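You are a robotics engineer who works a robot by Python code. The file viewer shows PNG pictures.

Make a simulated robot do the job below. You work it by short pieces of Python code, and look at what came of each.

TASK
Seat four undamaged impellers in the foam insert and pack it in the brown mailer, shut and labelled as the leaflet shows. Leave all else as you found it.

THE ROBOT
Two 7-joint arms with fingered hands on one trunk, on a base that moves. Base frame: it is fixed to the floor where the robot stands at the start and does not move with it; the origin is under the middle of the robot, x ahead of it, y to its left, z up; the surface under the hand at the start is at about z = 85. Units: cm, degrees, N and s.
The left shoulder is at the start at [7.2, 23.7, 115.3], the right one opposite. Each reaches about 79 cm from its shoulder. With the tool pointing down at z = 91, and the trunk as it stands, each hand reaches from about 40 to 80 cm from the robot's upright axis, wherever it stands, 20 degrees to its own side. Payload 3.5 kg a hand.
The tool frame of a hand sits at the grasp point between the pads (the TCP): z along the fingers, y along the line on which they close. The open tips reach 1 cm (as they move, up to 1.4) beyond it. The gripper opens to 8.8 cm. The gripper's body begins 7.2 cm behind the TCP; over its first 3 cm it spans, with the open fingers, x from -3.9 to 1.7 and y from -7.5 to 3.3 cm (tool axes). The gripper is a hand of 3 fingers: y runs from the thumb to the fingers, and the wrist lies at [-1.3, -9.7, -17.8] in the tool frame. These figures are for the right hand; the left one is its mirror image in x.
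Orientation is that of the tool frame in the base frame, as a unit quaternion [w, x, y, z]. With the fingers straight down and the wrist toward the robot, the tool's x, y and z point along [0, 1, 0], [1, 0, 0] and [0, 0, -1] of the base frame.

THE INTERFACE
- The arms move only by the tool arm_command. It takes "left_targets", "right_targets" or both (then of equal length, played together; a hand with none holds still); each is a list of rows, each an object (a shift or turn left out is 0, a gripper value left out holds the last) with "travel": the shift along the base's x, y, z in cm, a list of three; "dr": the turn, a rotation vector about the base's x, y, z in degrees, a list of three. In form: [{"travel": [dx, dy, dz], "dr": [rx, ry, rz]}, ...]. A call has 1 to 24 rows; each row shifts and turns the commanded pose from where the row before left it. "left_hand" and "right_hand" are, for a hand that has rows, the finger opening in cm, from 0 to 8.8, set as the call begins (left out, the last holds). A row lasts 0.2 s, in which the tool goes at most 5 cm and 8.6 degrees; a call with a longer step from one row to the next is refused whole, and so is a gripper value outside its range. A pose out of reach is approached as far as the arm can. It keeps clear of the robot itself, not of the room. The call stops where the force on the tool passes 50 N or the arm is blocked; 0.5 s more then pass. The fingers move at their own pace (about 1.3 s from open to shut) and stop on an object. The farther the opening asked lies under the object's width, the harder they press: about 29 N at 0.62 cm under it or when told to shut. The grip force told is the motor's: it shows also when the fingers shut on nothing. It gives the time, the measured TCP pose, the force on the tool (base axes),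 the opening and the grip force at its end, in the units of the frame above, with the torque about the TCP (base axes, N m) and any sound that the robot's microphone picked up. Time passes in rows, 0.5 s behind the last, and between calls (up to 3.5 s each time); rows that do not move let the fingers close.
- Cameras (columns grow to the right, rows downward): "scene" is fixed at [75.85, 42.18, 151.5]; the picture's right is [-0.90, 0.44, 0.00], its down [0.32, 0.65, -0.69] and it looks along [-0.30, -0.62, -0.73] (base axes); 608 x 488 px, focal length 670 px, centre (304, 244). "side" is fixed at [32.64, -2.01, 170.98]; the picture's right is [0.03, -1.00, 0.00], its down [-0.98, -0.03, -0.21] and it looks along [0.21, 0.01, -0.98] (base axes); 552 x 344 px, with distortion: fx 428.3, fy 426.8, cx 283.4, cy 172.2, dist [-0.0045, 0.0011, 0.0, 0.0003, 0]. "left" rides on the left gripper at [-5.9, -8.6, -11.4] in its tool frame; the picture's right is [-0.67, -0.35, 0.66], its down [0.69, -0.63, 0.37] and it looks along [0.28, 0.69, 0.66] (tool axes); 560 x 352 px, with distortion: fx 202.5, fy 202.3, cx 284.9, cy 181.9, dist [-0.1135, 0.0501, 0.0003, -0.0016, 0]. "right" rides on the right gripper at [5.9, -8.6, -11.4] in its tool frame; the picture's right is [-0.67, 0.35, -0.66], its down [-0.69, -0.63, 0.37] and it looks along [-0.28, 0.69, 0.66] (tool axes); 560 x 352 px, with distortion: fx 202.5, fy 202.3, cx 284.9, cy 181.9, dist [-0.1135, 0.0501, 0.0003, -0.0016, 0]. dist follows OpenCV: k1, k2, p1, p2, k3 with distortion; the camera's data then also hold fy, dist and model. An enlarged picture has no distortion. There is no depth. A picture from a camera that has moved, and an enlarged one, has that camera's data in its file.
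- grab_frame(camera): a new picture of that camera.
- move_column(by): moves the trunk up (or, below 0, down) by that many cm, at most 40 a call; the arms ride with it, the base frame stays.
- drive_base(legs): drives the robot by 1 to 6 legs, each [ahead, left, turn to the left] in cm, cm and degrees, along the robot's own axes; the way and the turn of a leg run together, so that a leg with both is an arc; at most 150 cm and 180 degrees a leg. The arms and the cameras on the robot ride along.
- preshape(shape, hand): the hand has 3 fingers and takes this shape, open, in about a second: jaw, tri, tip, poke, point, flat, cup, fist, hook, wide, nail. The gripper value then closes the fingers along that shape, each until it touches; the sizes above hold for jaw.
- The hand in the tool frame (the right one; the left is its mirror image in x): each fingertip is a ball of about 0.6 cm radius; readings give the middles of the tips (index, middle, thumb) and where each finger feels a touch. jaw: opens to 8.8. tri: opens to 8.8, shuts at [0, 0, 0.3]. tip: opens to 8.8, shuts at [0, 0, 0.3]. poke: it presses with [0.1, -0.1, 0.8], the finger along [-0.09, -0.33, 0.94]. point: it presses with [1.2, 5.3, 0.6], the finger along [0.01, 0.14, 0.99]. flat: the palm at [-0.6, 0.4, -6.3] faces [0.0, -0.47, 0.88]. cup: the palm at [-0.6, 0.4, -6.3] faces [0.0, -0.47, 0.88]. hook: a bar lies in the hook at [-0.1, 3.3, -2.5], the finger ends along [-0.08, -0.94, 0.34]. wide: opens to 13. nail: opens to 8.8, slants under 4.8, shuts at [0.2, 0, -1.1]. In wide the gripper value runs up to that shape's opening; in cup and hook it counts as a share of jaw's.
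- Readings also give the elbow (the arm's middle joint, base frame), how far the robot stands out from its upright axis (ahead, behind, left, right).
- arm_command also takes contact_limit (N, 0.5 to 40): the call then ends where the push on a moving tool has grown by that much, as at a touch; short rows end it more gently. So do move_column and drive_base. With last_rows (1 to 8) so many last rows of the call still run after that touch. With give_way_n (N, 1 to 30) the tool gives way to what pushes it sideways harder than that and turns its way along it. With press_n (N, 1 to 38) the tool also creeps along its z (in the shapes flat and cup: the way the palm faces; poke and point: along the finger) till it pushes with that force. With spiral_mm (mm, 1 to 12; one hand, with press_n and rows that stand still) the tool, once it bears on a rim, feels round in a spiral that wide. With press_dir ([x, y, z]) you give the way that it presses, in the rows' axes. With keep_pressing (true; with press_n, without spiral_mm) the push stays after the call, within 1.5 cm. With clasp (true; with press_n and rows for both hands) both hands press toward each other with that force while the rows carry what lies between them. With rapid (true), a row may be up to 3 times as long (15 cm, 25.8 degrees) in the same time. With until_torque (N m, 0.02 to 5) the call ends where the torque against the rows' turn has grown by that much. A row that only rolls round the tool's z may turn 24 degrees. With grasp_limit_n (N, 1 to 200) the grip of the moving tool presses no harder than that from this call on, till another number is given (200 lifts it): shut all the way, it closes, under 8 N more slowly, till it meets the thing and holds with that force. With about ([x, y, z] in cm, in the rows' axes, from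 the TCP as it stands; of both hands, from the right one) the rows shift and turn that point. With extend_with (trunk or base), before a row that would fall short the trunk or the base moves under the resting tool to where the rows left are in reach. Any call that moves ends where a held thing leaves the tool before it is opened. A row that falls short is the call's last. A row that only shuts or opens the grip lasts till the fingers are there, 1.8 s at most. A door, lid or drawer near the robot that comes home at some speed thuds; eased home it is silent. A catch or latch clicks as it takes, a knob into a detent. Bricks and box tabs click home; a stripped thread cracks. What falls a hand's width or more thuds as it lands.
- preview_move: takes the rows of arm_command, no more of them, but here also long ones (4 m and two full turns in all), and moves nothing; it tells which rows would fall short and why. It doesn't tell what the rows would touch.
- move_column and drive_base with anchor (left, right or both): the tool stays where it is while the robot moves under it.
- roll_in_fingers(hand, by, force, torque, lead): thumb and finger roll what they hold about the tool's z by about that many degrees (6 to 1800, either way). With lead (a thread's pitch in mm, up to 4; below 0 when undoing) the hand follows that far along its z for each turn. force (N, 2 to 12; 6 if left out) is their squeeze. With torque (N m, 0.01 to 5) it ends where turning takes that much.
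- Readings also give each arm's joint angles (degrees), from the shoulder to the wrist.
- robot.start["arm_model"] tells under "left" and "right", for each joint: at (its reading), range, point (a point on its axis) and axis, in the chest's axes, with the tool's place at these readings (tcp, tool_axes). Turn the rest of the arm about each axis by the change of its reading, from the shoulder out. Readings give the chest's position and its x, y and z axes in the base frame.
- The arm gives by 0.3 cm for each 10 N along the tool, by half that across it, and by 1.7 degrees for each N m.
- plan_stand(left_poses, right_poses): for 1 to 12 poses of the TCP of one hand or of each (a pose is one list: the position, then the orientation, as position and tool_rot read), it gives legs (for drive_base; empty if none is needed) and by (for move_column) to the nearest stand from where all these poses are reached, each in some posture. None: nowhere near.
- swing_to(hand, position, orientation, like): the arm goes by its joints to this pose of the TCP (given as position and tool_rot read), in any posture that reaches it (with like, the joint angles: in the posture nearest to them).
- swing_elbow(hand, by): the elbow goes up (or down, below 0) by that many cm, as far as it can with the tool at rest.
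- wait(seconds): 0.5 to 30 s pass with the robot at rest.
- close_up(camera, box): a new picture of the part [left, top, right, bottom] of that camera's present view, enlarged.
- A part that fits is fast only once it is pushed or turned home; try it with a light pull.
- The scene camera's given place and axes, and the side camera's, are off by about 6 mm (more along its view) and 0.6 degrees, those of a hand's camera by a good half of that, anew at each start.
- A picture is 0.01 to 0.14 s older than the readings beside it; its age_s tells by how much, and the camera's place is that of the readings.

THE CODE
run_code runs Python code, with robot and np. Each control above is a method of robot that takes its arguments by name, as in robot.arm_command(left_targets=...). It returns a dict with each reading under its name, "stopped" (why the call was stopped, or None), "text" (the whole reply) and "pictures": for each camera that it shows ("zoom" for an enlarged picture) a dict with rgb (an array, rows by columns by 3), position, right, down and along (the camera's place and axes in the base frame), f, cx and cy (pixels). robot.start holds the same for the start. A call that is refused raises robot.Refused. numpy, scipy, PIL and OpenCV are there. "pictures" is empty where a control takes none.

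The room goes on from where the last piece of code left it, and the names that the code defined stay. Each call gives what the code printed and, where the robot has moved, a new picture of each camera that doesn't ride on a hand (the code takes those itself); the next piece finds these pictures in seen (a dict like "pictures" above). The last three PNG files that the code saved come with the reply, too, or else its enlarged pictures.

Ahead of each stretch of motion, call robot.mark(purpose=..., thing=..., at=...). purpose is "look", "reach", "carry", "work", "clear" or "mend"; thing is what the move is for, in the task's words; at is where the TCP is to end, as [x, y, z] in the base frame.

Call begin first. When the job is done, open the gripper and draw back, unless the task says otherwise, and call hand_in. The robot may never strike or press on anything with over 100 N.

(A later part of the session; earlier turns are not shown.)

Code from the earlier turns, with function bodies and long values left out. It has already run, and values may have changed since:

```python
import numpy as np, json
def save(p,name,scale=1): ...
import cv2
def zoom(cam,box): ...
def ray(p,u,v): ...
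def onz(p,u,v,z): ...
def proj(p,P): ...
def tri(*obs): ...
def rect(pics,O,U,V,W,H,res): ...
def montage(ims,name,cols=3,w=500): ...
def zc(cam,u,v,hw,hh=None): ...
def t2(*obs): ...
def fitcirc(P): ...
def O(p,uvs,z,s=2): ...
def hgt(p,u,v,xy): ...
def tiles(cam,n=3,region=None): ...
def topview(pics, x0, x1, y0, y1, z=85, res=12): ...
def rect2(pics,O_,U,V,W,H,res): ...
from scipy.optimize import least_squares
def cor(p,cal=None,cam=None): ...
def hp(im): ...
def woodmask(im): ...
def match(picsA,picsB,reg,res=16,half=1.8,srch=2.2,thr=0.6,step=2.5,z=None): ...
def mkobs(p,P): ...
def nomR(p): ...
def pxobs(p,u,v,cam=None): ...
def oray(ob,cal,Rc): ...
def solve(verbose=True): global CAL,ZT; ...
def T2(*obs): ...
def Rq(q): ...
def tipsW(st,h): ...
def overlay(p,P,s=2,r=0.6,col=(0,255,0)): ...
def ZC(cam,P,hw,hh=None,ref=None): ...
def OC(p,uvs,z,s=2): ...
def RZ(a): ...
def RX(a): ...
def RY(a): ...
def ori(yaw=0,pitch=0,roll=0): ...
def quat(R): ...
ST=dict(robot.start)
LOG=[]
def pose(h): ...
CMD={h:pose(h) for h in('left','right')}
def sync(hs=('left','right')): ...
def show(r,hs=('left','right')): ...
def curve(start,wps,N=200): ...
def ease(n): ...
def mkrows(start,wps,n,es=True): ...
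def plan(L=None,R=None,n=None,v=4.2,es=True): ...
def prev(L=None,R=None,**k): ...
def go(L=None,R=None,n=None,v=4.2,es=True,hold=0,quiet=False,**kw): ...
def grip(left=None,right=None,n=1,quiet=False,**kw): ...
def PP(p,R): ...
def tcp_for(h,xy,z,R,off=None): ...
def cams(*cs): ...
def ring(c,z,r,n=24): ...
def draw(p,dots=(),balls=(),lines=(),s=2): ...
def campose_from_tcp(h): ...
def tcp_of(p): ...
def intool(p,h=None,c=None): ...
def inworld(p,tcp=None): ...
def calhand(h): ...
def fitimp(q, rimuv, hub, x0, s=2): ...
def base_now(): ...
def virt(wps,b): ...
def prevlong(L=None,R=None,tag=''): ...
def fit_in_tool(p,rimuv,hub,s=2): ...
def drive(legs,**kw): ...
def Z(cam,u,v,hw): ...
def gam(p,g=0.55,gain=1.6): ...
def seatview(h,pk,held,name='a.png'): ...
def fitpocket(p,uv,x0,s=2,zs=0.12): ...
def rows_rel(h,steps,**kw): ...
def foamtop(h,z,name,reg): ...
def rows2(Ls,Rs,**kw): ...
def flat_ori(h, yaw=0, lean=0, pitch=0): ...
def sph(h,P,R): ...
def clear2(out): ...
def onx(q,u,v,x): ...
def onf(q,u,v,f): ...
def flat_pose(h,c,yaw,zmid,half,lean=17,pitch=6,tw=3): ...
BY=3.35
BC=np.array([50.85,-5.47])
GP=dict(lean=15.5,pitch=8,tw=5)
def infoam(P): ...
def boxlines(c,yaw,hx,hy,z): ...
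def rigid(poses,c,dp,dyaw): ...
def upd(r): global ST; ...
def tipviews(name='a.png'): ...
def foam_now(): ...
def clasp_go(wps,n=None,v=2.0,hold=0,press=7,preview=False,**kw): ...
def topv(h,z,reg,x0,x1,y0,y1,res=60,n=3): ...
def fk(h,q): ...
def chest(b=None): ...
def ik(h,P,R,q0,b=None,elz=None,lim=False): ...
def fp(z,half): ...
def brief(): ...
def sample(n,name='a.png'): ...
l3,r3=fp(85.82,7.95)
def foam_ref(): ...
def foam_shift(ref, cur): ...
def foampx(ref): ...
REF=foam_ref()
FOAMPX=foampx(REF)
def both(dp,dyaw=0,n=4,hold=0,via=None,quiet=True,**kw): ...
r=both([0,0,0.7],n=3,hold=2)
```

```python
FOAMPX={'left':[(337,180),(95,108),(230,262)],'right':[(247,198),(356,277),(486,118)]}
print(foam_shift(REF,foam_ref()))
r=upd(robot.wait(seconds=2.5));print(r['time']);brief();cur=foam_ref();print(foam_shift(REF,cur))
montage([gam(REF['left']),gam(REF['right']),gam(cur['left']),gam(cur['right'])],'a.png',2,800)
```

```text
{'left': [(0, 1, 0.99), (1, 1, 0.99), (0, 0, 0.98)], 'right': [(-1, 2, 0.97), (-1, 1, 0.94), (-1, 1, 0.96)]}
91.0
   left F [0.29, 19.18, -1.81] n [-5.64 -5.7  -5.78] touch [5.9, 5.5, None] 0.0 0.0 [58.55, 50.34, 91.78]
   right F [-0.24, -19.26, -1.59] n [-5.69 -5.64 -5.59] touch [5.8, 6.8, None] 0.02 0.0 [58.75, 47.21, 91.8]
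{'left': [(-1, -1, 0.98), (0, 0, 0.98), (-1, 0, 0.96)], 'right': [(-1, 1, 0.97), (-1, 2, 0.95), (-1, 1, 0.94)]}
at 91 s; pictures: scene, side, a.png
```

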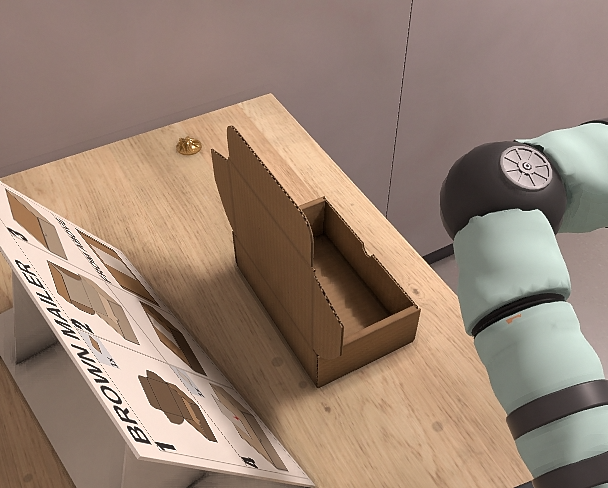

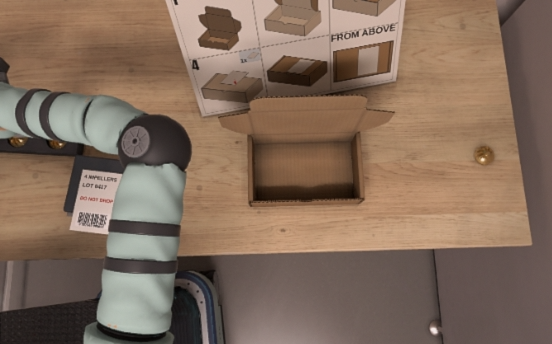

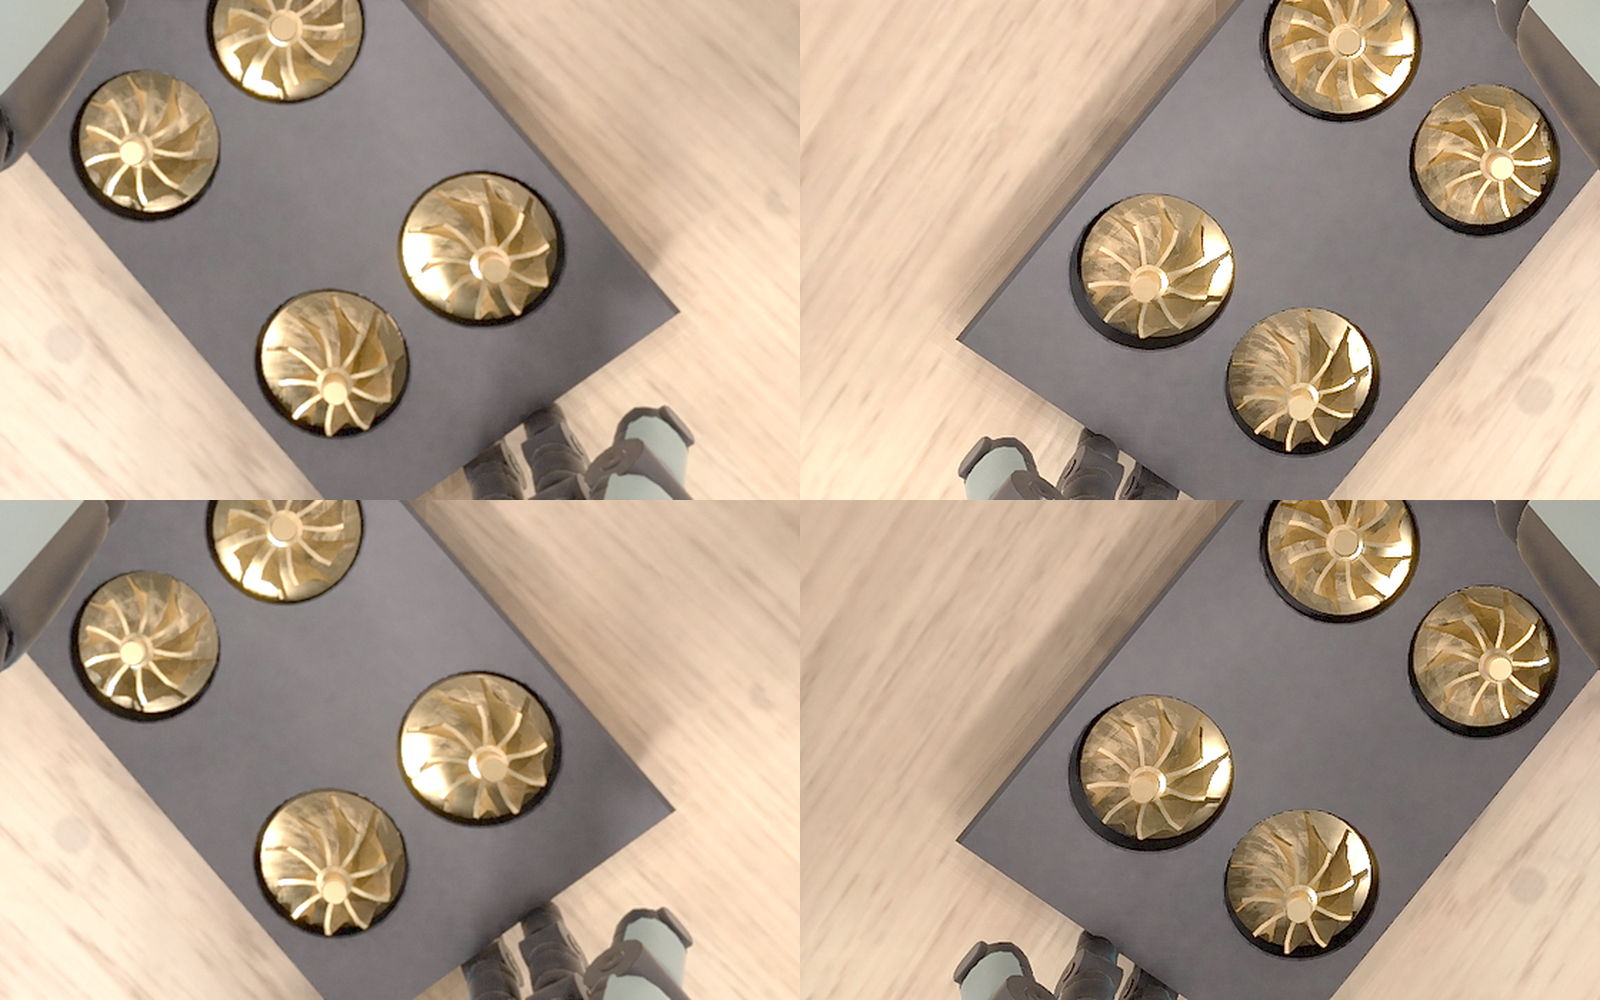

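```python
def drive(legs,quiet=False,**kw):
    m0={h:pose(h) for h in CMD};b0=base_now();r=upd(robot.drive_base(legs=legs,**kw));b1=base_now();Rr=RZ(b1[2]-b0[2])
    sh=np.mean([pose(h)[0]-Rr.apply(m0[h][0]) for h in CMD],0);sh[2]=0
    for h in CMD: CMD[h]=(Rr.apply(CMD[h][0])+sh,Rr*CMD[h][1])
    if not quiet: show(r)
    return r
b=base_now();d=RZ(-b[2]).apply([0.3,-5,0])
r=drive([[float(d[0]),float(d[1]),0]],quiet=True);print(r['stopped'],r.get('heard'),base_now());brief();print(foam_shift(REF,foam_ref()),foam_now())
```

```text
None None [ 5.38 34.72  8.7 ]
   left F [0.9, 20.0, -1.4] n [-5.63 -5.57 -5.78] touch [6.1, 5.5, None] 0.0 0.1 [58.81, 45.19, 91.8]
   right F [0.3, -20.0, -1.9] n [-5.69 -5.64 -5.59] touch [6.0, 6.8, None] 8.06 0.1 [58.86, 42.07, 91.8]
{'left': [(0, -1, 0.96), (1, 1, 0.97), (1, -1, 0.94)], 'right': [(-2, 1, 0.95), (-1, 2, 0.93), (-1, 1, 0.91)]} (array([58.9 , 43.61, 85.84]), np.float64(-1.8031574929885568))
at 93 s; pictures: scene, side, 475_zoom.png, 476_zoom.png
```

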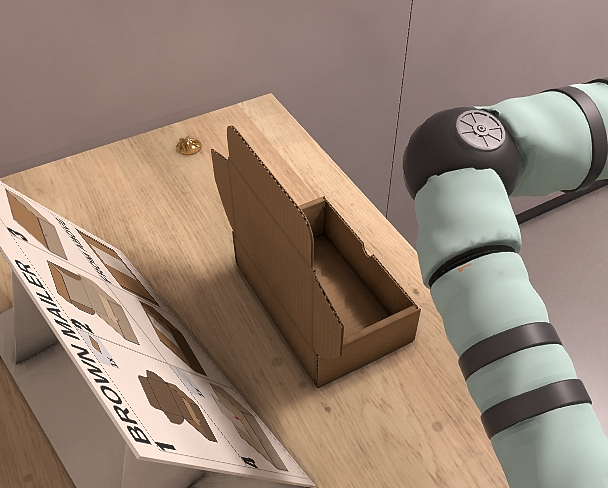

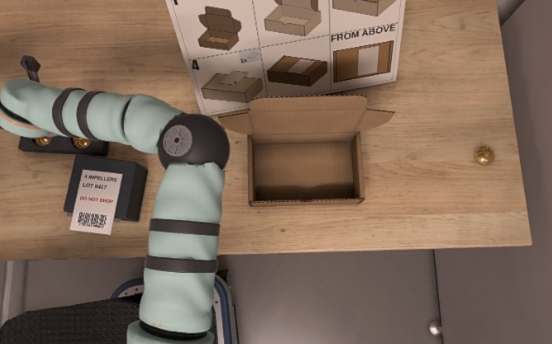

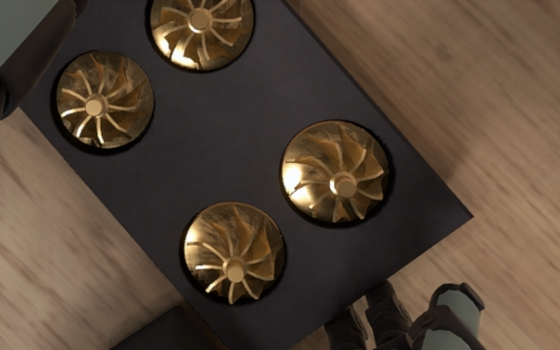

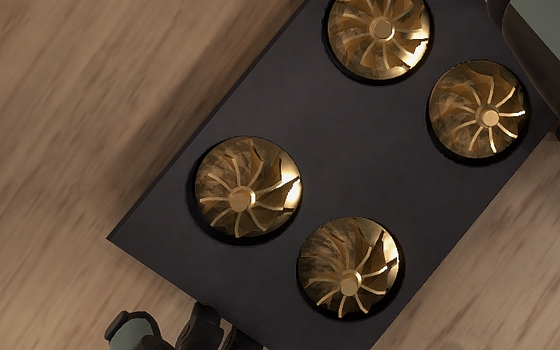

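```python
def held_ok():
    s=foam_shift(REF,foam_ref());m=max(max(abs(a),abs(b)) for h in s for a,b,c in s[h]);F=abs(ST['left_wrist_force'][1])
    print('shift',m,s,'F',ST['left_wrist_force'],ST['right_wrist_force']);return m<=5 and F>12
r=both([0,0,8.4],n=13);print(r['stopped'],ST['left_joint angles'],ST['right_joint angles'],foam_now())
if held_ok() and not r['stopped']:
    c,yw=foam_now();b=base_now();rel=RZ(-b[2]).apply(c-[b[0],b[1],0]);hd=b[2]+(BY-(-2.0))
    def inbox(x,y,z=0): return np.r_[BC,0]+RZ(BY).apply([x,y,z])
    b1=inbox(-1.8,29.6)-RZ(hd).apply([rel[0],rel[1],0]);b2=inbox(-1.8,0)-RZ(hd).apply([rel[0],rel[1],0])
    d1=RZ(-(b[2]+hd)/2).apply(b1-[b[0],b[1],0]);d2=RZ(-hd).apply(b2-b1)
    legs=[[float(d1[0]),float(d1[1]),float(hd-b[2])],[float(d2[0]),float(d2[1]),0.]];print(legs,b2)
    r=drive(legs);print(foam_now());held_ok()
    c=cams('left','right');save(gam(c['left'],.7,1.2),'a.png',2);save(gam(c['right'],.7,1.2),'b.png',2)
```

```text
None [126.5, 41.1, -118.8, 88.9, 142.4, -58.8, 152.9] [105.6, 42.9, -85.2, 92.6, -110.0, 86.9, -27.9] (array([58.73, 43.63, 94.15]), np.float64(-2.145954656667421))
shift 7 {'left': [(1, 2, 0.94), (2, 3, 0.94), (2, 2, 0.79)], 'right': [(4, -7, 0.9), (3, -6, 0.89), (4, -5, 0.89)]} F [0.5, 17.5, -1.4] [0.3, -18.1, -1.9]
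at 96 s; pictures: scene, side, 479_zoom.png, 480_zoom.png
```

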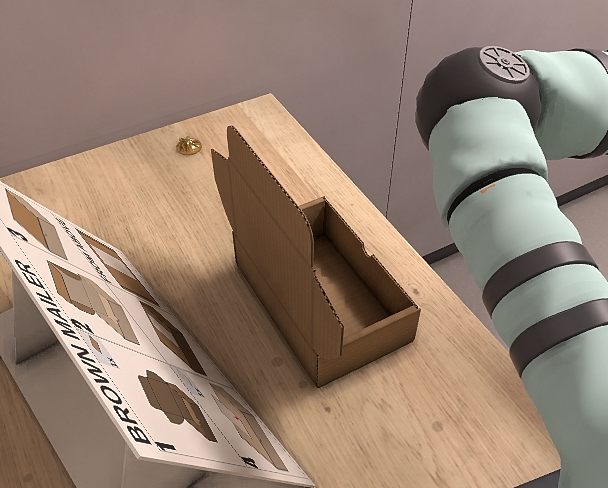

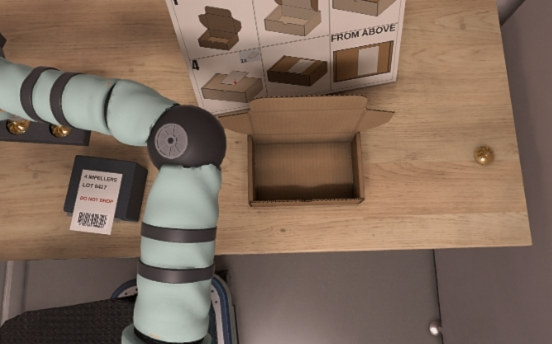

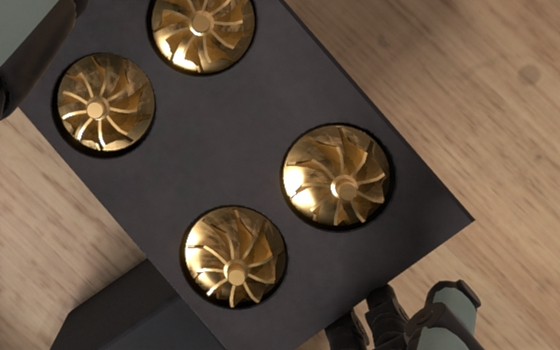

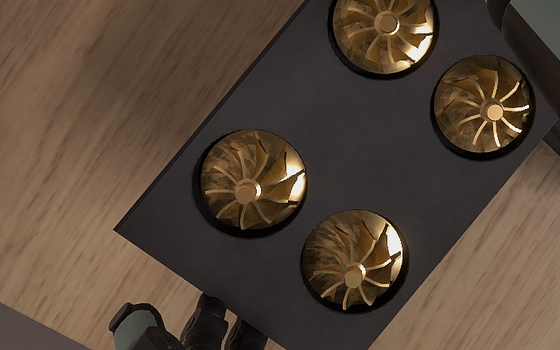

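```python
REF2=foam_ref();print(foam_shift(REF,REF2))
c,yw=foam_now();b=base_now();rel=RZ(-b[2]).apply(c-[b[0],b[1],0]);hd=b[2]+(BY-(-2.1))
def inbox(x,y,z=0): return np.r_[BC,0]+RZ(BY).apply([x,y,z])
b1=inbox(-1.8,29.6)-RZ(hd).apply([rel[0],rel[1],0]);b2=inbox(-1.8,0)-RZ(hd).apply([rel[0],rel[1],0])
d1=RZ(-(b[2]+hd)/2).apply(b1-[b[0],b[1],0]);d2=RZ(-hd).apply(b2-b1)
legs=[[float(d1[0]),float(d1[1]),float(hd-b[2])],[float(d2[0]),float(d2[1]),0.]];print(legs,b2)
r=drive(legs);print(foam_now());held_ok()
c=cams('left','right');save(gam(c['left'],.7,1.2),'a.png',2);save(gam(c['right'],.7,1.2),'b.png',2)
```

```text
{'left': [(1, 2, 0.94), (2, 3, 0.94), (2, 2, 0.79)], 'right': [(4, -7, 0.9), (3, -6, 0.89), (4, -5, 0.89)]}
[[-15.005979913216896, -22.15129413610902, 5.449999999999999], [-5.54648691173745, -29.07570262156919, 0.0]] [ -3.22 -19.49   0.  ]
t 100.7 stopped: stopped in leg 1: the robot was blocked (the scanner: something stands in the base's way); the commanded pose is now the measured one
  left [ 55.55  40.37 100.11] err [-0.07  1.09 -0.2 ] [ 1.52  0.05 -0.13] F [-0.7, 19.8, -2.2] T [0.69, 0.03, 0.02] open 8.07 grip 0.0
  right [ 55.77  37.4  100.14] err [ 0.04 -0.25 -0.17] [-1.36  0.24 -0.63] F [-0.2, -19.2, -1.4] T [-0.73, 0.04, 0.0] open 0.02 grip 0.0
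    left_fingertips: [[-0.96, 8.09, -2.08], [0.93, 8.85, -1.61], [-3.36, 4.76, -4.01]]
    left_touch: [[-0.87, 7.76, -1.95], [0.93, 8.59, -1.47], -]
    left_joint angles: [126.5, 41.0, -118.8, 88.7, 142.5, -59.0, 152.9]
    left_elbow: [29.96, 61.82, 131.26]
    right_fingertips: [[1.05, 8.18, -2.08], [-0.95, 8.92, -1.61], [3.36, 4.65, -3.86]]
    right_touch: [[0.9, 7.88, -2.04], [-0.97, 7.7, -2.39], -]
    right_joint angles: [105.7, 43.0, -85.2, 92.6, -109.9, 87.1, -27.9]
    right_elbow: [42.95, 4.26, 123.15]
    robot x, y, heading: [2.64, 28.44, 10.5]
    chest position: [4.08, 28.85, 114.56]
    stops so far: 1
    stopped in leg 1: the robot was blocked (the scanner: something stands in the base's way); the commanded pose is now the measured one
(array([55.7 , 38.86, 94.19]), np.float64(-0.10426622807255892))
shift 3 {'left': [(-3, 0, 0.94), (0, 1, 0.95), (-2, -2, 0.85)], 'right': [(-2, -1, 0.92), (-2, -2, 0.89), (-2, -1, 0.92)]} F [-0.7, 19.8, -2.2] [-0.2, -19.2, -1.4]
at 101 s; pictures: scene, side, a.png, b.png
```

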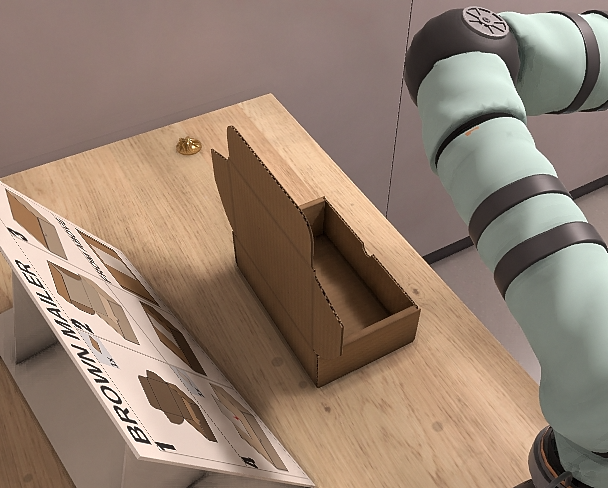

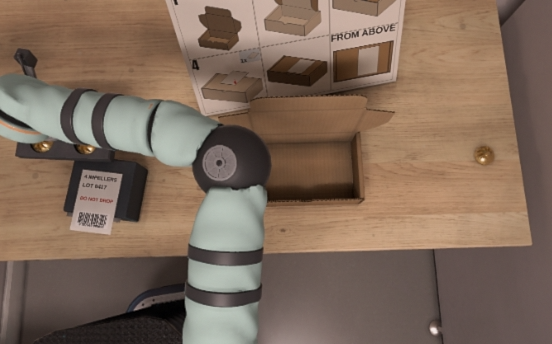

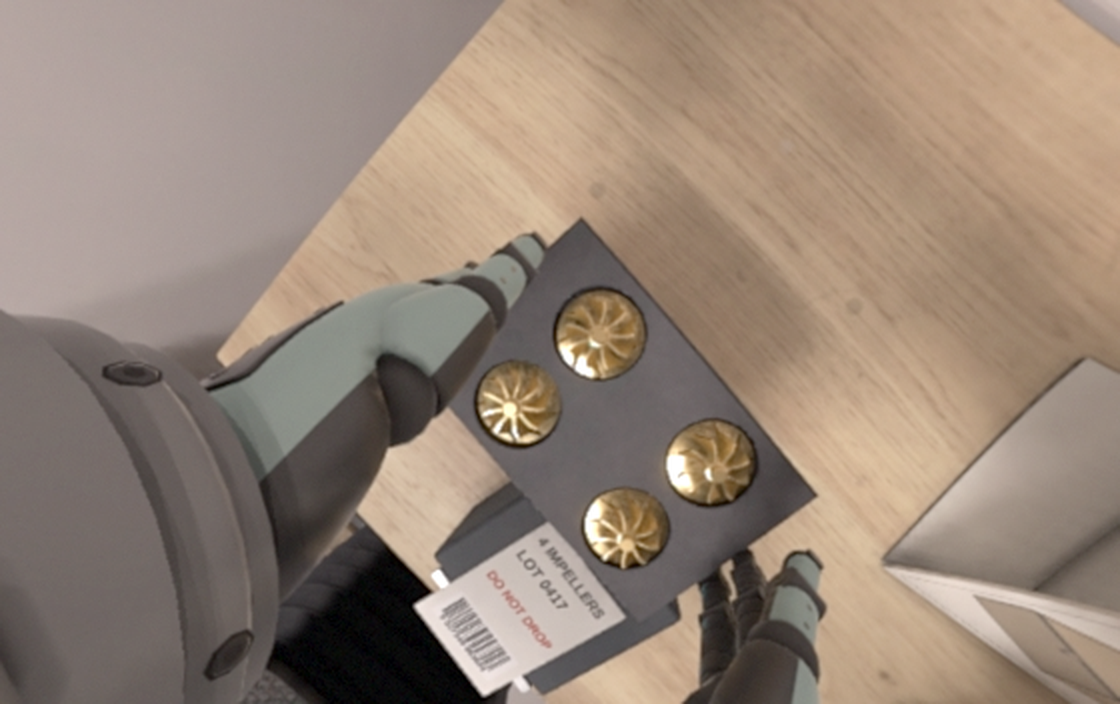

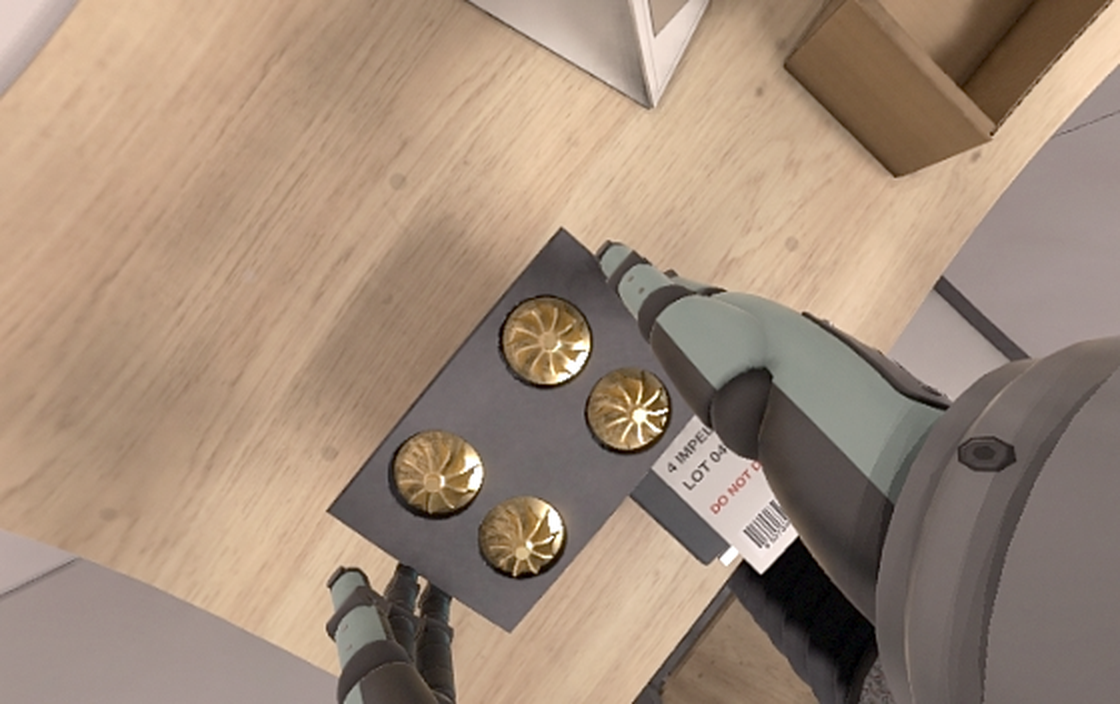

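```python
print(LOG[-1]['text'])
p1=Z('right',390,300,85);p2=Z('left',190,290,95);p3=Z('side',130,300,130);p4=Z('scene',520,290,88)
montage([gam(p1,.6,1.6),gam(p2,.6,1.6)],'a.png',1,1100);save(gam(p3,.6,1.6),'b.png',2);save(gam(p4,.6,1.4),'c.png',1.6)
q=inworld(p1,pose('right'));print(q['position'])
c=cams('right')['right'];q=inworld(c,pose('right'))
for u,v in[(350,330),(365,293),(325,345),(470,140),(512,180)]: print((u,v),[onz(q,u,v,z) for z in(0,30,60)])
```

```text
time: 100.7
left_position: [55.55, 40.37, 100.11]
left_tool_rot: [0.078, -0.005, 0.922, -0.378]
left_wrist_force: [-0.7, 19.8, -2.2]
left_ft_torque: [0.69, 0.03, 0.02]
left_opening: 8.07
left_grip_force: 0.0
left_shape: flat
left_fingertips: [[-0.96, 8.09, -2.08], [0.93, 8.85, -1.61], [-3.36, 4.76, -4.01]]
left_touch: [[-0.87, 7.76, -1.95], [0.93, 8.59, -1.47], -]
left_joint angles: [126.5, 41.0, -118.8, 88.7, 142.5, -59.0, 152.9]
left_elbow: [29.96, 61.82, 131.26]
right_position: [55.77, 37.4, 100.14]
right_tool_rot: [-0.378, 0.922, -0.023, 0.084]
right_wrist_force: [-0.2, -19.2, -1.4]
right_ft_torque: [-0.73, 0.04, 0.0]
right_opening: 0.02
right_grip_force: 0.0
right_shape: flat
right_fingertips: [[1.05, 8.18, -2.08], [-0.95, 8.92, -1.61], [3.36, 4.65, -3.86]]
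right_touch: [[0.9, 7.88, -2.04], [-0.97, 7.7, -2.39], -]
right_joint angles: [105.7, 43.0, -85.2, 92.6, -109.9, 87.1, -27.9]
right_elbow: [42.95, 4.26, 123.15]
trunk travel left (down, up): [-22.3, 23.1]
robot x, y, heading: [2.64, 28.44, 10.5]
stands out: [60.1, 25.6, 35.1, 37.6]
chest position: [4.08, 28.85, 114.56]
chest axes: [[0.9734, 0.1763, -0.1464], [-0.1782, 0.984, 0.0], [0.144, 0.0261, 0.9892]]
stops so far: 1
stopped in leg 1: the robot was blocked (the scanner: something stands in the base's way); the commanded pose is now the measured one
[ 59.7   35.1  114.96]
(350, 330) [array([-56.95,  84.59,   0.  ]), array([-26.51,  71.67,  30.  ]), array([ 3.93, 58.76, 60.  ])]
(365, 293) [array([-46.84,  58.03,   0.  ]), array([-19.04,  52.05,  30.  ]), array([ 8.76, 46.06, 60.  ])]
(325, 345) [array([-49.43, 102.81,   0.  ]), array([-20.95,  85.14,  30.  ]), array([ 7.53, 67.47, 60.  ])]
(470, 140) [array([-38.07, -67.63,  -0.  ]), array([-12.56, -40.82,  30.  ]), array([ 12.96, -14.01,  60.  ])]
(512, 180) [array([-83.79, -69.45,   0.  ]), array([-46.35, -42.16,  30.  ]), array([ -8.9 , -14.88,  60.  ])]
at 101 s; pictures: a.png, b.png, c.png
```

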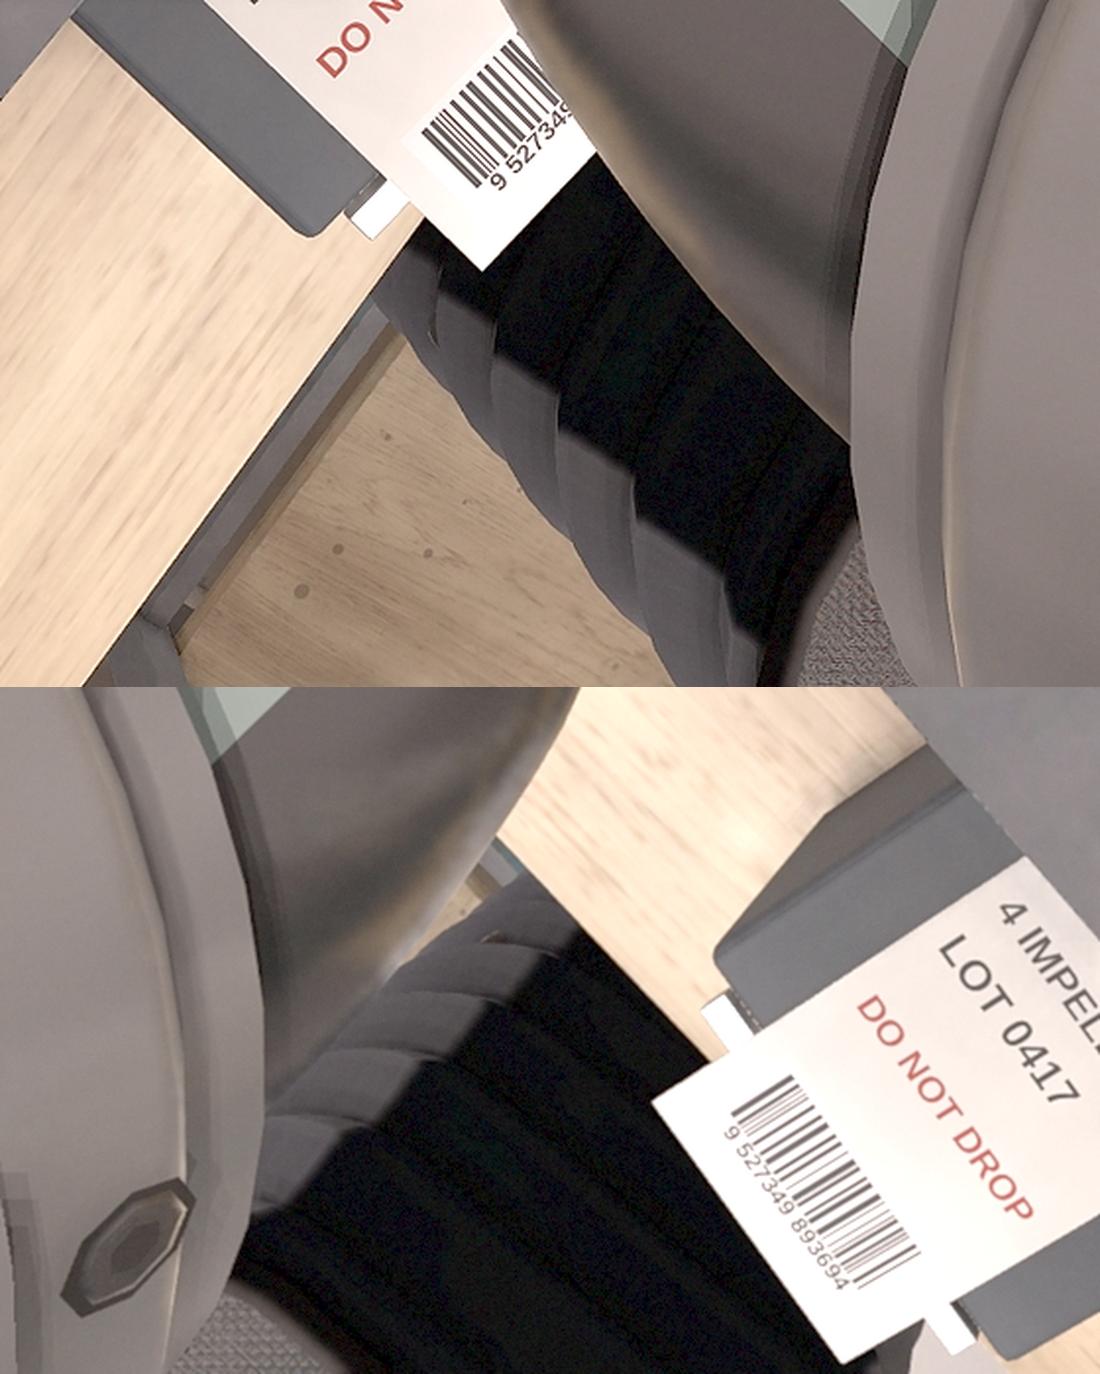

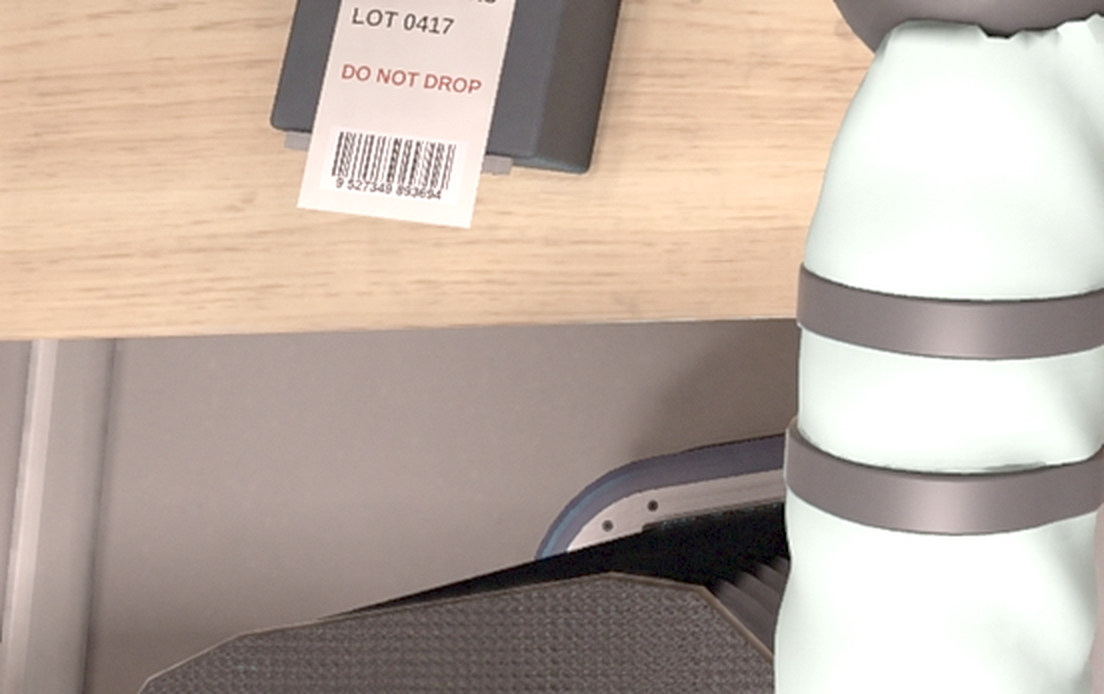

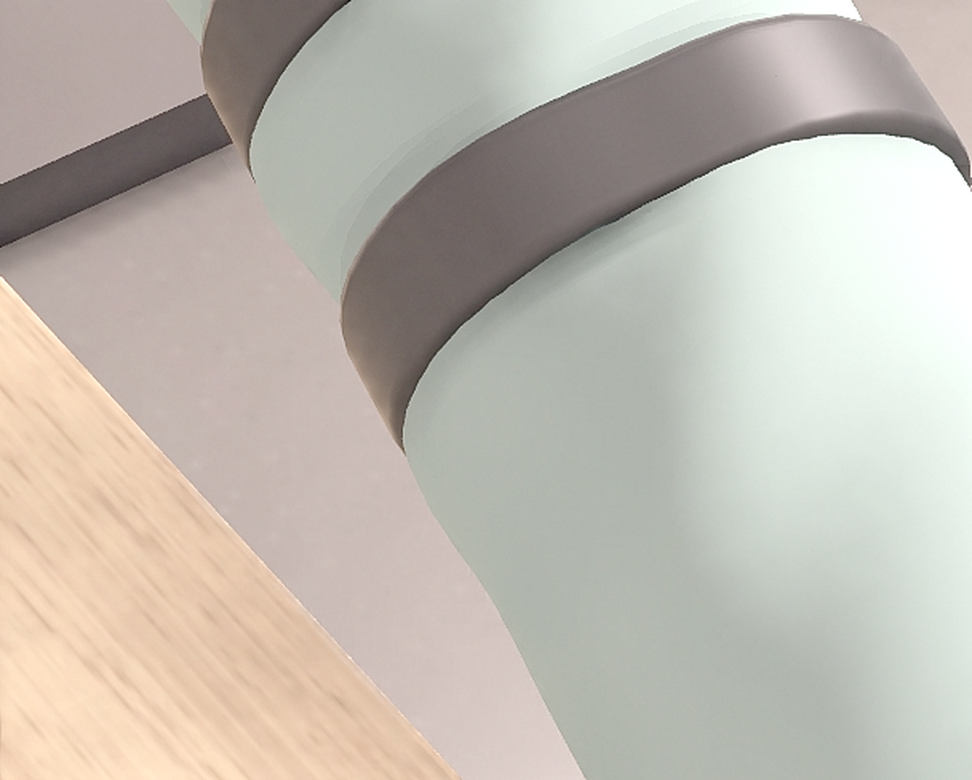

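```python
np.set_printoptions(precision=0,linewidth=190)
def post(b,cx,cy,dz,elzs=(122,126,130,134)):
    c=inbox(cx,cy);l=flat_pose('left',c,BY,86.05+dz,8.9,**GP);r_=flat_pose('right',c,BY,86.05+dz,8.9,**GP)
    for elz in np.arange(112,140,2.):
        q,e,pts=ik('left',*l,[120,42,-115,95,130,-55,165],b,elz)
        if q[6]<=168: break
    q2,e2,p2=ik('right',*r_,ST['right_joint angles'],b,119+dz*.4)
    print('  ',(cx,cy,dz),'rel',RZ(-b[2]).apply(c-[b[0],b[1],0])[:2],'elbow',elz,q,e,'| R',q2,'elbow',p2[3])
for bx,by,hd in[(3.8,-17,14),(3.8,-21,14),(5,-22,20),(3.1,-17,10.5)]:
    print((bx,by,hd));post((bx,by,hd),0,0,0);post((bx,by,hd),0,0,8.2);post((bx,by+29,hd),-1.5,29,8.2)
np.set_printoptions(precision=2)
```

```text
(3.8, -17, 14)
   (0, 0, 0) rel [48. -0.] elbow 128.0 [ 120.   40. -120.  102.  120.  -44.  168.] 0.0 | R [  98.   45.  -91.  108. -119.   76.  -11.] elbow [ 46. -41. 119.]
   (0, 0, 8.2) rel [48. -0.] elbow 132.0 [ 127.   45. -116.  103.  132.  -55.  165.] 0.0 | R [ 103.   49.  -82.  108. -114.   87.  -18.] elbow [ 46. -42. 122.]
   (-1.5, 29, 8.2) rel [45.  0.] elbow 136.0 [ 137.   43. -127.  111.  136.  -43.  161.] 0.0 | R [ 103.   49.  -81.  115. -116.   88.  -12.] elbow [ 46. -13. 122.]
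(3.8, -21, 14)
   (0, 0, 0) rel [49.  4.] elbow 126.0 [ 114.   48. -115.  103.  117.  -50.  166.] 0.0 | R [ 100.   38.  -92.  100. -117.   75.  -11.] elbow [ 47. -41. 119.]
   (0, 0, 8.2) rel [49.  4.] elbow 130.0 [ 121.   53. -111.  104.  129.  -61.  164.] 0.0 | R [ 105.   41.  -83.  101. -114.   87.  -18.] elbow [ 46. -42. 122.]
   (-1.5, 29, 8.2) rel [46.  4.] elbow 132.0 [ 127.   55. -116.  112.  127.  -55.  167.] 0.0 | R [ 105.   41.  -82.  108. -116.   88.  -12.] elbow [ 46. -13. 122.]
(5, -22, 20)
   (0, 0, 0) rel [49. -0.] elbow 122.0 [ 105.   45. -101.  100.  114.  -62.  168.] 0.0 | R [  98.   44.  -91.  108. -121.   77.   -4.] elbow [ 50. -40. 119.]
   (0, 0, 8.2) rel [49. -0.] elbow 126.0 [112.  49. -96. 101. 126. -72. 168.] 0.0 | R [ 103.   48.  -82.  108. -116.   88.  -12.] elbow [ 49. -42. 122.]
   (-1.5, 29, 8.2) rel [46.  1.] elbow 130.0 [ 121.   51. -108.  109.  126.  -61.  167.] 0.0 | R [ 103.   47.  -81.  114. -118.   90.   -6.] elbow [ 49. -12. 122.]
(3.1, -17, 10.5)
   (0, 0, 0) rel [49.  3.] elbow 130.0 [ 124.   40. -129.  104.  124.  -37.  164.] 0.0 | R [  99.   40.  -91.  102. -116.   75.  -15.] elbow [ 45. -41. 119.]
   (0, 0, 8.2) rel [49.  3.] elbow 132.0 [ 127.   50. -117.  105.  131.  -55.  167.] 0.0 | R [ 104.   44.  -83.  103. -113.   86.  -22.] elbow [ 44. -42. 122.]
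   (-1.5, 29, 8.2) rel [46.  3.] elbow 136.0 [ 137.   47. -129.  113.  134.  -43.  163.] 0.0 | R [ 104.   44.  -82.  110. -115.   87.  -16.] elbow [ 44. -13. 122.]
at 101 s; pictures: none, as the robot has not moved
```

```python
z=[{'travel':[0,0,0]}]
t=robot.preview_move(left_targets=z,right_targets=z);print(t['text']);print({k:v for k,v in t.items() if k not in('text','pictures')})
for h in CMD: print(h,'CMD tips',(CMD[h][0]+CMD[h][1].apply(ST[h+'_fingertips'])).ravel(),'measured',tipsW(ST,h).ravel())
np.set_printoptions(precision=0,linewidth=190)
bb=inbox(-44.6,-12.5);print(bb);post((bb[0],bb[1],14.1),0,0,0);post((bb[0],bb[1],14.1),-1.2,0,8.2)
np.set_printoptions(precision=2)
```

```text
every row is in reach
left fingertips at the last pose, as now bent (base frame): [[56.5, 46.9, 95.9], [54.8, 46.9, 94.7], [58.5, 46.1, 99.9]]
right fingertips at the last pose, as now bent (base frame): [[56.5, 30.8, 96.0], [54.8, 30.8, 94.8], [58.5, 31.6, 100.0]]
{'stopped': None, 'every row is in reach': '', 'left fingertips at the last pose, as now bent (base frame)': [[56.5, 46.9, 95.9], [54.8, 46.9, 94.7], [58.5, 46.1, 99.9]], 'right fingertips at the last pose, as now bent (base frame)': [[56.5, 30.8, 96.0], [54.8, 30.8, 94.8], [58.5, 31.6, 100.0]]}
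left CMD tips [ 56.65  46.47  96.06  54.89  46.52  94.93  58.57  45.71 100.1 ] measured [ 56.59  47.66  96.05  54.83  47.75  94.93  58.51  46.79 100.07]
right CMD tips [ 56.68  30.37  96.01  54.81  30.38  94.88  58.54  31.33 100.08] measured [ 56.62  30.01  96.01  54.75  30.02  94.89  58.51  31.05 100.05]
[  7. -21.   0.]
   (0, 0, 0) rel [46.  4.] elbow 130.0 [ 124.   46. -127.  111.  115.  -38.  168.] 0.0 | R [ 100.   38.  -91.  108. -121.   77.   -4.] elbow [ 50. -40. 119.]
   (-1.2, 0, 8.2) rel [45.  4.] elbow 134.0 [ 132.   53. -122.  115.  128.  -50.  165.] 0.0 | R [ 104.   42.  -81.  111. -117.   89.   -9.] elbow [ 49. -42. 122.]
at 101 s; pictures: scene, side
```

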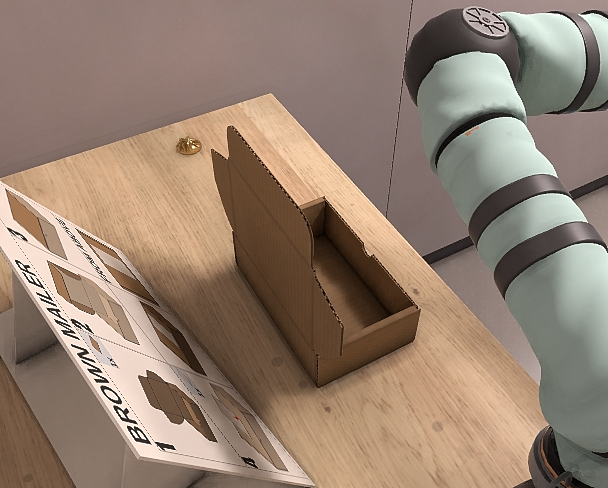

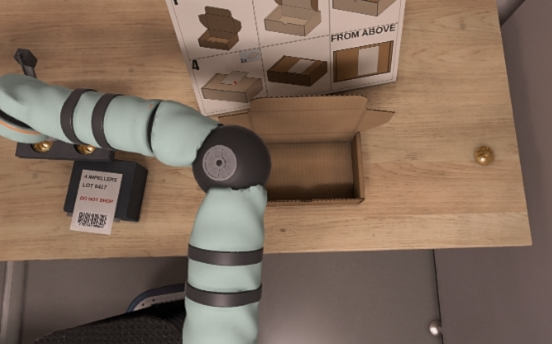

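```python
def resync():
    z=[{'travel':[0,0,0]}];t=robot.preview_move(left_targets=z,right_targets=z)
    for h in CMD:
        T=np.array(t[h+' fingertips at the last pose, as now bent (base frame)']);d=(T-(CMD[h][0]+CMD[h][1].apply(ST[h+'_fingertips']))).mean(0)
        CMD[h]=(CMD[h][0]+d,CMD[h][1]);print('resync',h,d)
resync()
def both_prev(dp,dyaw=0):
    s=rigid(CMD,foam_now()[0],np.array(dp,float),dyaw);prevlong([s['left']],[s['right']],str(dp))
c,yw=foam_now();b=base_now();rel=RZ(-b[2]).apply(c-[b[0],b[1],0]);dp=RZ(b[2]).apply([44.7-rel[0],4-rel[1],0]);print(rel,dp)
both_prev(dp)
r=both(dp,n=14);print(r['stopped'],ST['left_joint angles'],ST['right_joint angles'],foam_now());held_ok()
```

```text
resync left [-0.1  0.4 -0.2]
resync right [-0.08  0.37 -0.05]
[54.07  0.58 94.19] [-9.84  1.66  0.  ]
[-9.84  1.66  0.  ] every row is in reach
None [136.2, 51.4, -125.3, 115.7, 130.7, -48.1, 164.1] [107.5, 41.6, -83.2, 110.4, -114.0, 88.7, -8.4] (array([45.82, 40.57, 94.14]), np.float64(0.09625763163418326))
shift 6 {'left': [(-4, -2, 0.9), (0, 0, 0.85), (-2, -6, 0.83)], 'right': [(0, 2, 0.83), (0, -3, 0.8), (-2, -1, 0.78)]} F [0.0, 19.9, -2.1] [0.8, -19.3, -1.2]
at 104 s; pictures: scene, side, 500_zoom.png, 501_zoom.png
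```

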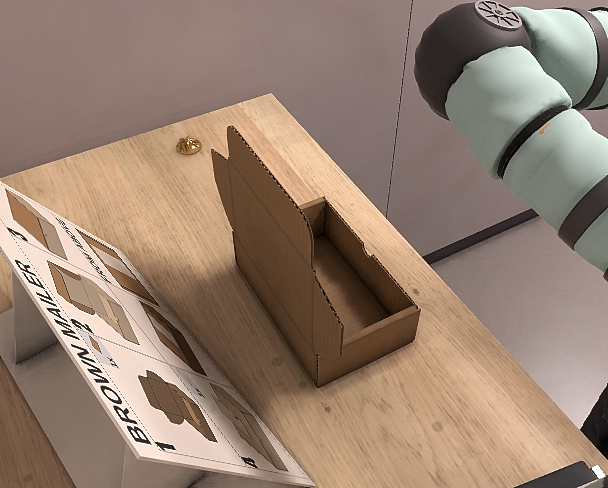

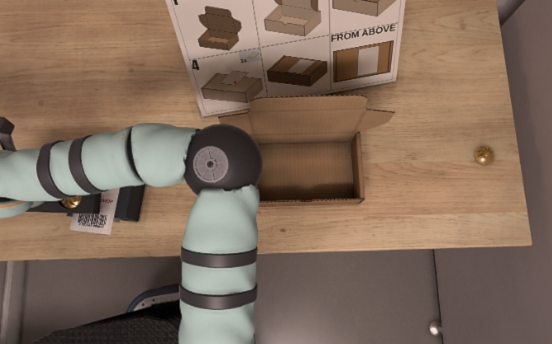

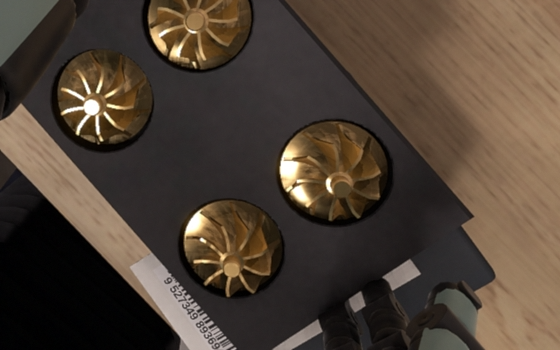

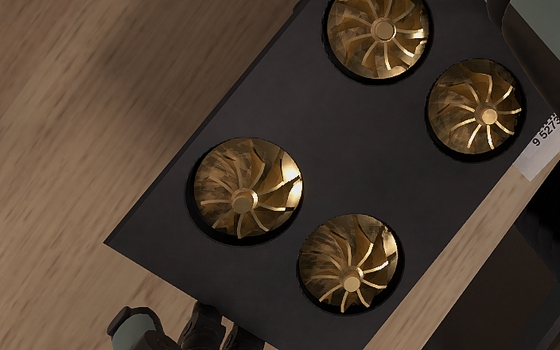

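```python
def pocket_pose(pics,poses,x0,verbose=True):
    # fit a 6-dof foam pose to the outer pocket rims (dark ring against the foam top)
    qs={h:[inworld(p,poses[h]) for p in pics[h]] for h in pics}
    def frame(x): return x[:3],RZ(x[3])*RY(x[4])*RX(x[5])
    ang=np.arange(48)*np.pi/24;cen=np.array([[2.575,3.945],[2.575,-3.945],[-2.575,3.945],[-2.575,-3.945]])
    x=np.array(x0,float)
    for it,rng in enumerate([0.5,0.3,0.15,0.12]):
        c,R=frame(x);obs=[]
        for h in qs:
            for q in qs[h]:
                rgb=np.array(q['rgb']).astype(np.float32)
                for k in cen:
                    for a in ang:
                        rr=2.125+np.linspace(-rng,rng+0.25,60);P=c+R.apply(np.c_[k[0]+rr*np.cos(a),k[1]+rr*np.sin(a),0*rr]);uv=proj(q,P).astype(np.float32)
                        if uv.min()<2 or uv[:,0].max()>rgb.shape[1]-3 or uv[:,1].max()>rgb.shape[0]-3: continue
                        v=cv2.remap(rgb,uv[None,:,0],uv[None,:,1],cv2.INTER_LINEAR)[0];g=v.mean(1);ref=np.median(g[-10:])
                        if ref>90 or np.ptp(g[-10:])>8: continue
                        dev=np.abs(g-ref)>0.3*ref
                        if not dev.any(): continue
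                        i=np.nonzero(dev)[0][-1]
                        if i>50: continue
                        obs.append((*ray(q,*uv[i]),k))
        O_=np.array([o[0] for o in obs]);D=np.array([o[1] for o in obs]);K=np.array([o[2] for o in obs])
        def f(x):
            c,R=frame(x);o=R.inv().apply(O_-c);d=R.inv().apply(D);p=o-d*(o[:,2]/d[:,2])[:,None]
            return np.linalg.norm(p[:,:2]-K,axis=1)-2.11
        s=least_squares(f,x,loss='cauchy',f_scale=0.03);x=s.x
    return x,len(obs),round(float(np.median(np.abs(s.fun))),3)
def foam_pose(hs=('left','right')):
    c,yw=foam_now();out={}
    for h in hs:
        p=Z(h,*{'left':(310,220),'right':(255,220)}[h],130)
        out[h]=pocket_pose({h:[p]},{h:pose(h)},[c[0],c[1],c[2]+2.35,yw,0,0]);print(h,*out[h])
    return out
print('expected top centre',foam_now());fpz=foam_pose()
```

```text
expected top centre (array([45.82, 40.57, 94.14]), np.float64(0.09625763163418326))
left [45.85 40.72 96.68 -0.49 -3.79  1.  ] 180 0.02
right [46.02 40.49 96.68 -0.12 -3.72  0.81] 180 0.027
at 104 s; pictures: 503_zoom.png, 504_zoom.png
```

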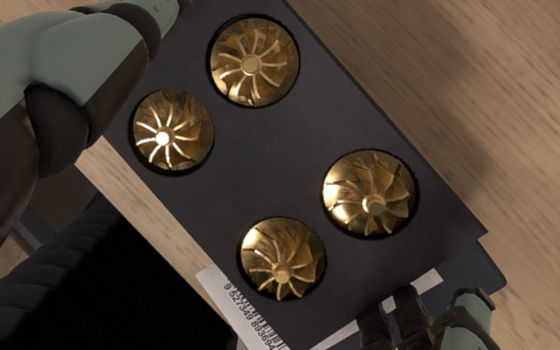

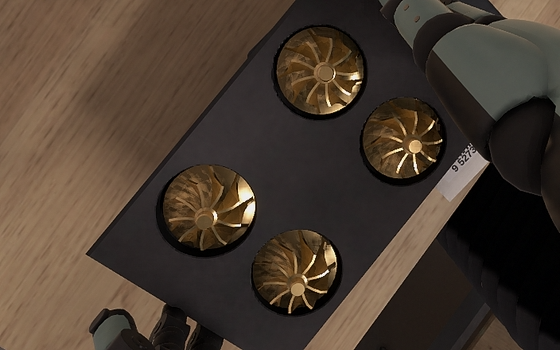

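```python
c,yw=foam_now();b=base_now();rel=RZ(-b[2]).apply(c-[b[0],b[1],0]);rel[2]=0;hd=b[2]+BY+0.3
b2=inbox(-1.3,0)-RZ(hd).apply(rel);bb=RZ(-BY).apply(b2-[*BC,0]);b1=inbox(bb[0],26);print(rel,bb)
d1=RZ(-(b[2]+hd)/2).apply(b1-[b[0],b[1],0]);d2=RZ(-hd).apply(b2-b1)
legs=[[float(d1[0]),float(d1[1]),float(hd-b[2])],[float(d2[0]),float(d2[1]),0.]];print(legs,b2)
r=drive(legs,quiet=True);print(r['time'],r['stopped'],r.get('heard'),base_now(),foam_now(),ST['left_wrist_force'],ST['right_wrist_force'],ST['stands out']);fpz=foam_pose()
c=cams('left','right');save(gam(c['left'],.7,1.2),'a.png',2);save(gam(c['right'],.7,1.2),'b.png',2)
zs=Z('scene',320,200,170);save(zs,'c.png',2)
```

```text
[44.67  4.07  0.  ] [-44.41 -12.37   0.  ]
[[0.04896632093663354, -10.799091387960301, 3.6500000000000004], [-7.189837480414508, -37.690447990701095, 0.0]] [  7.24 -20.41   0.  ]
107.8 stopped in leg 1: the robot was blocked (the scanner: something stands in the base's way); the commanded pose is now the measured one None [ 3.48 25.1  11.6 ] (array([46.2 , 37.86, 94.12]), np.float64(1.1349889398785589)) [-0.2, 19.4, -1.1] [0.6, -19.8, -2.4] [50.7, 25.4, 39.2, 35.8]
left [46.3  37.92 96.65  0.83 -4.48  0.74] 181 0.023
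right [46.41 37.81 96.75  1.08 -4.65  0.68] 178 0.028
at 108 s; pictures: scene, side, a.png, b.png, c.png
```

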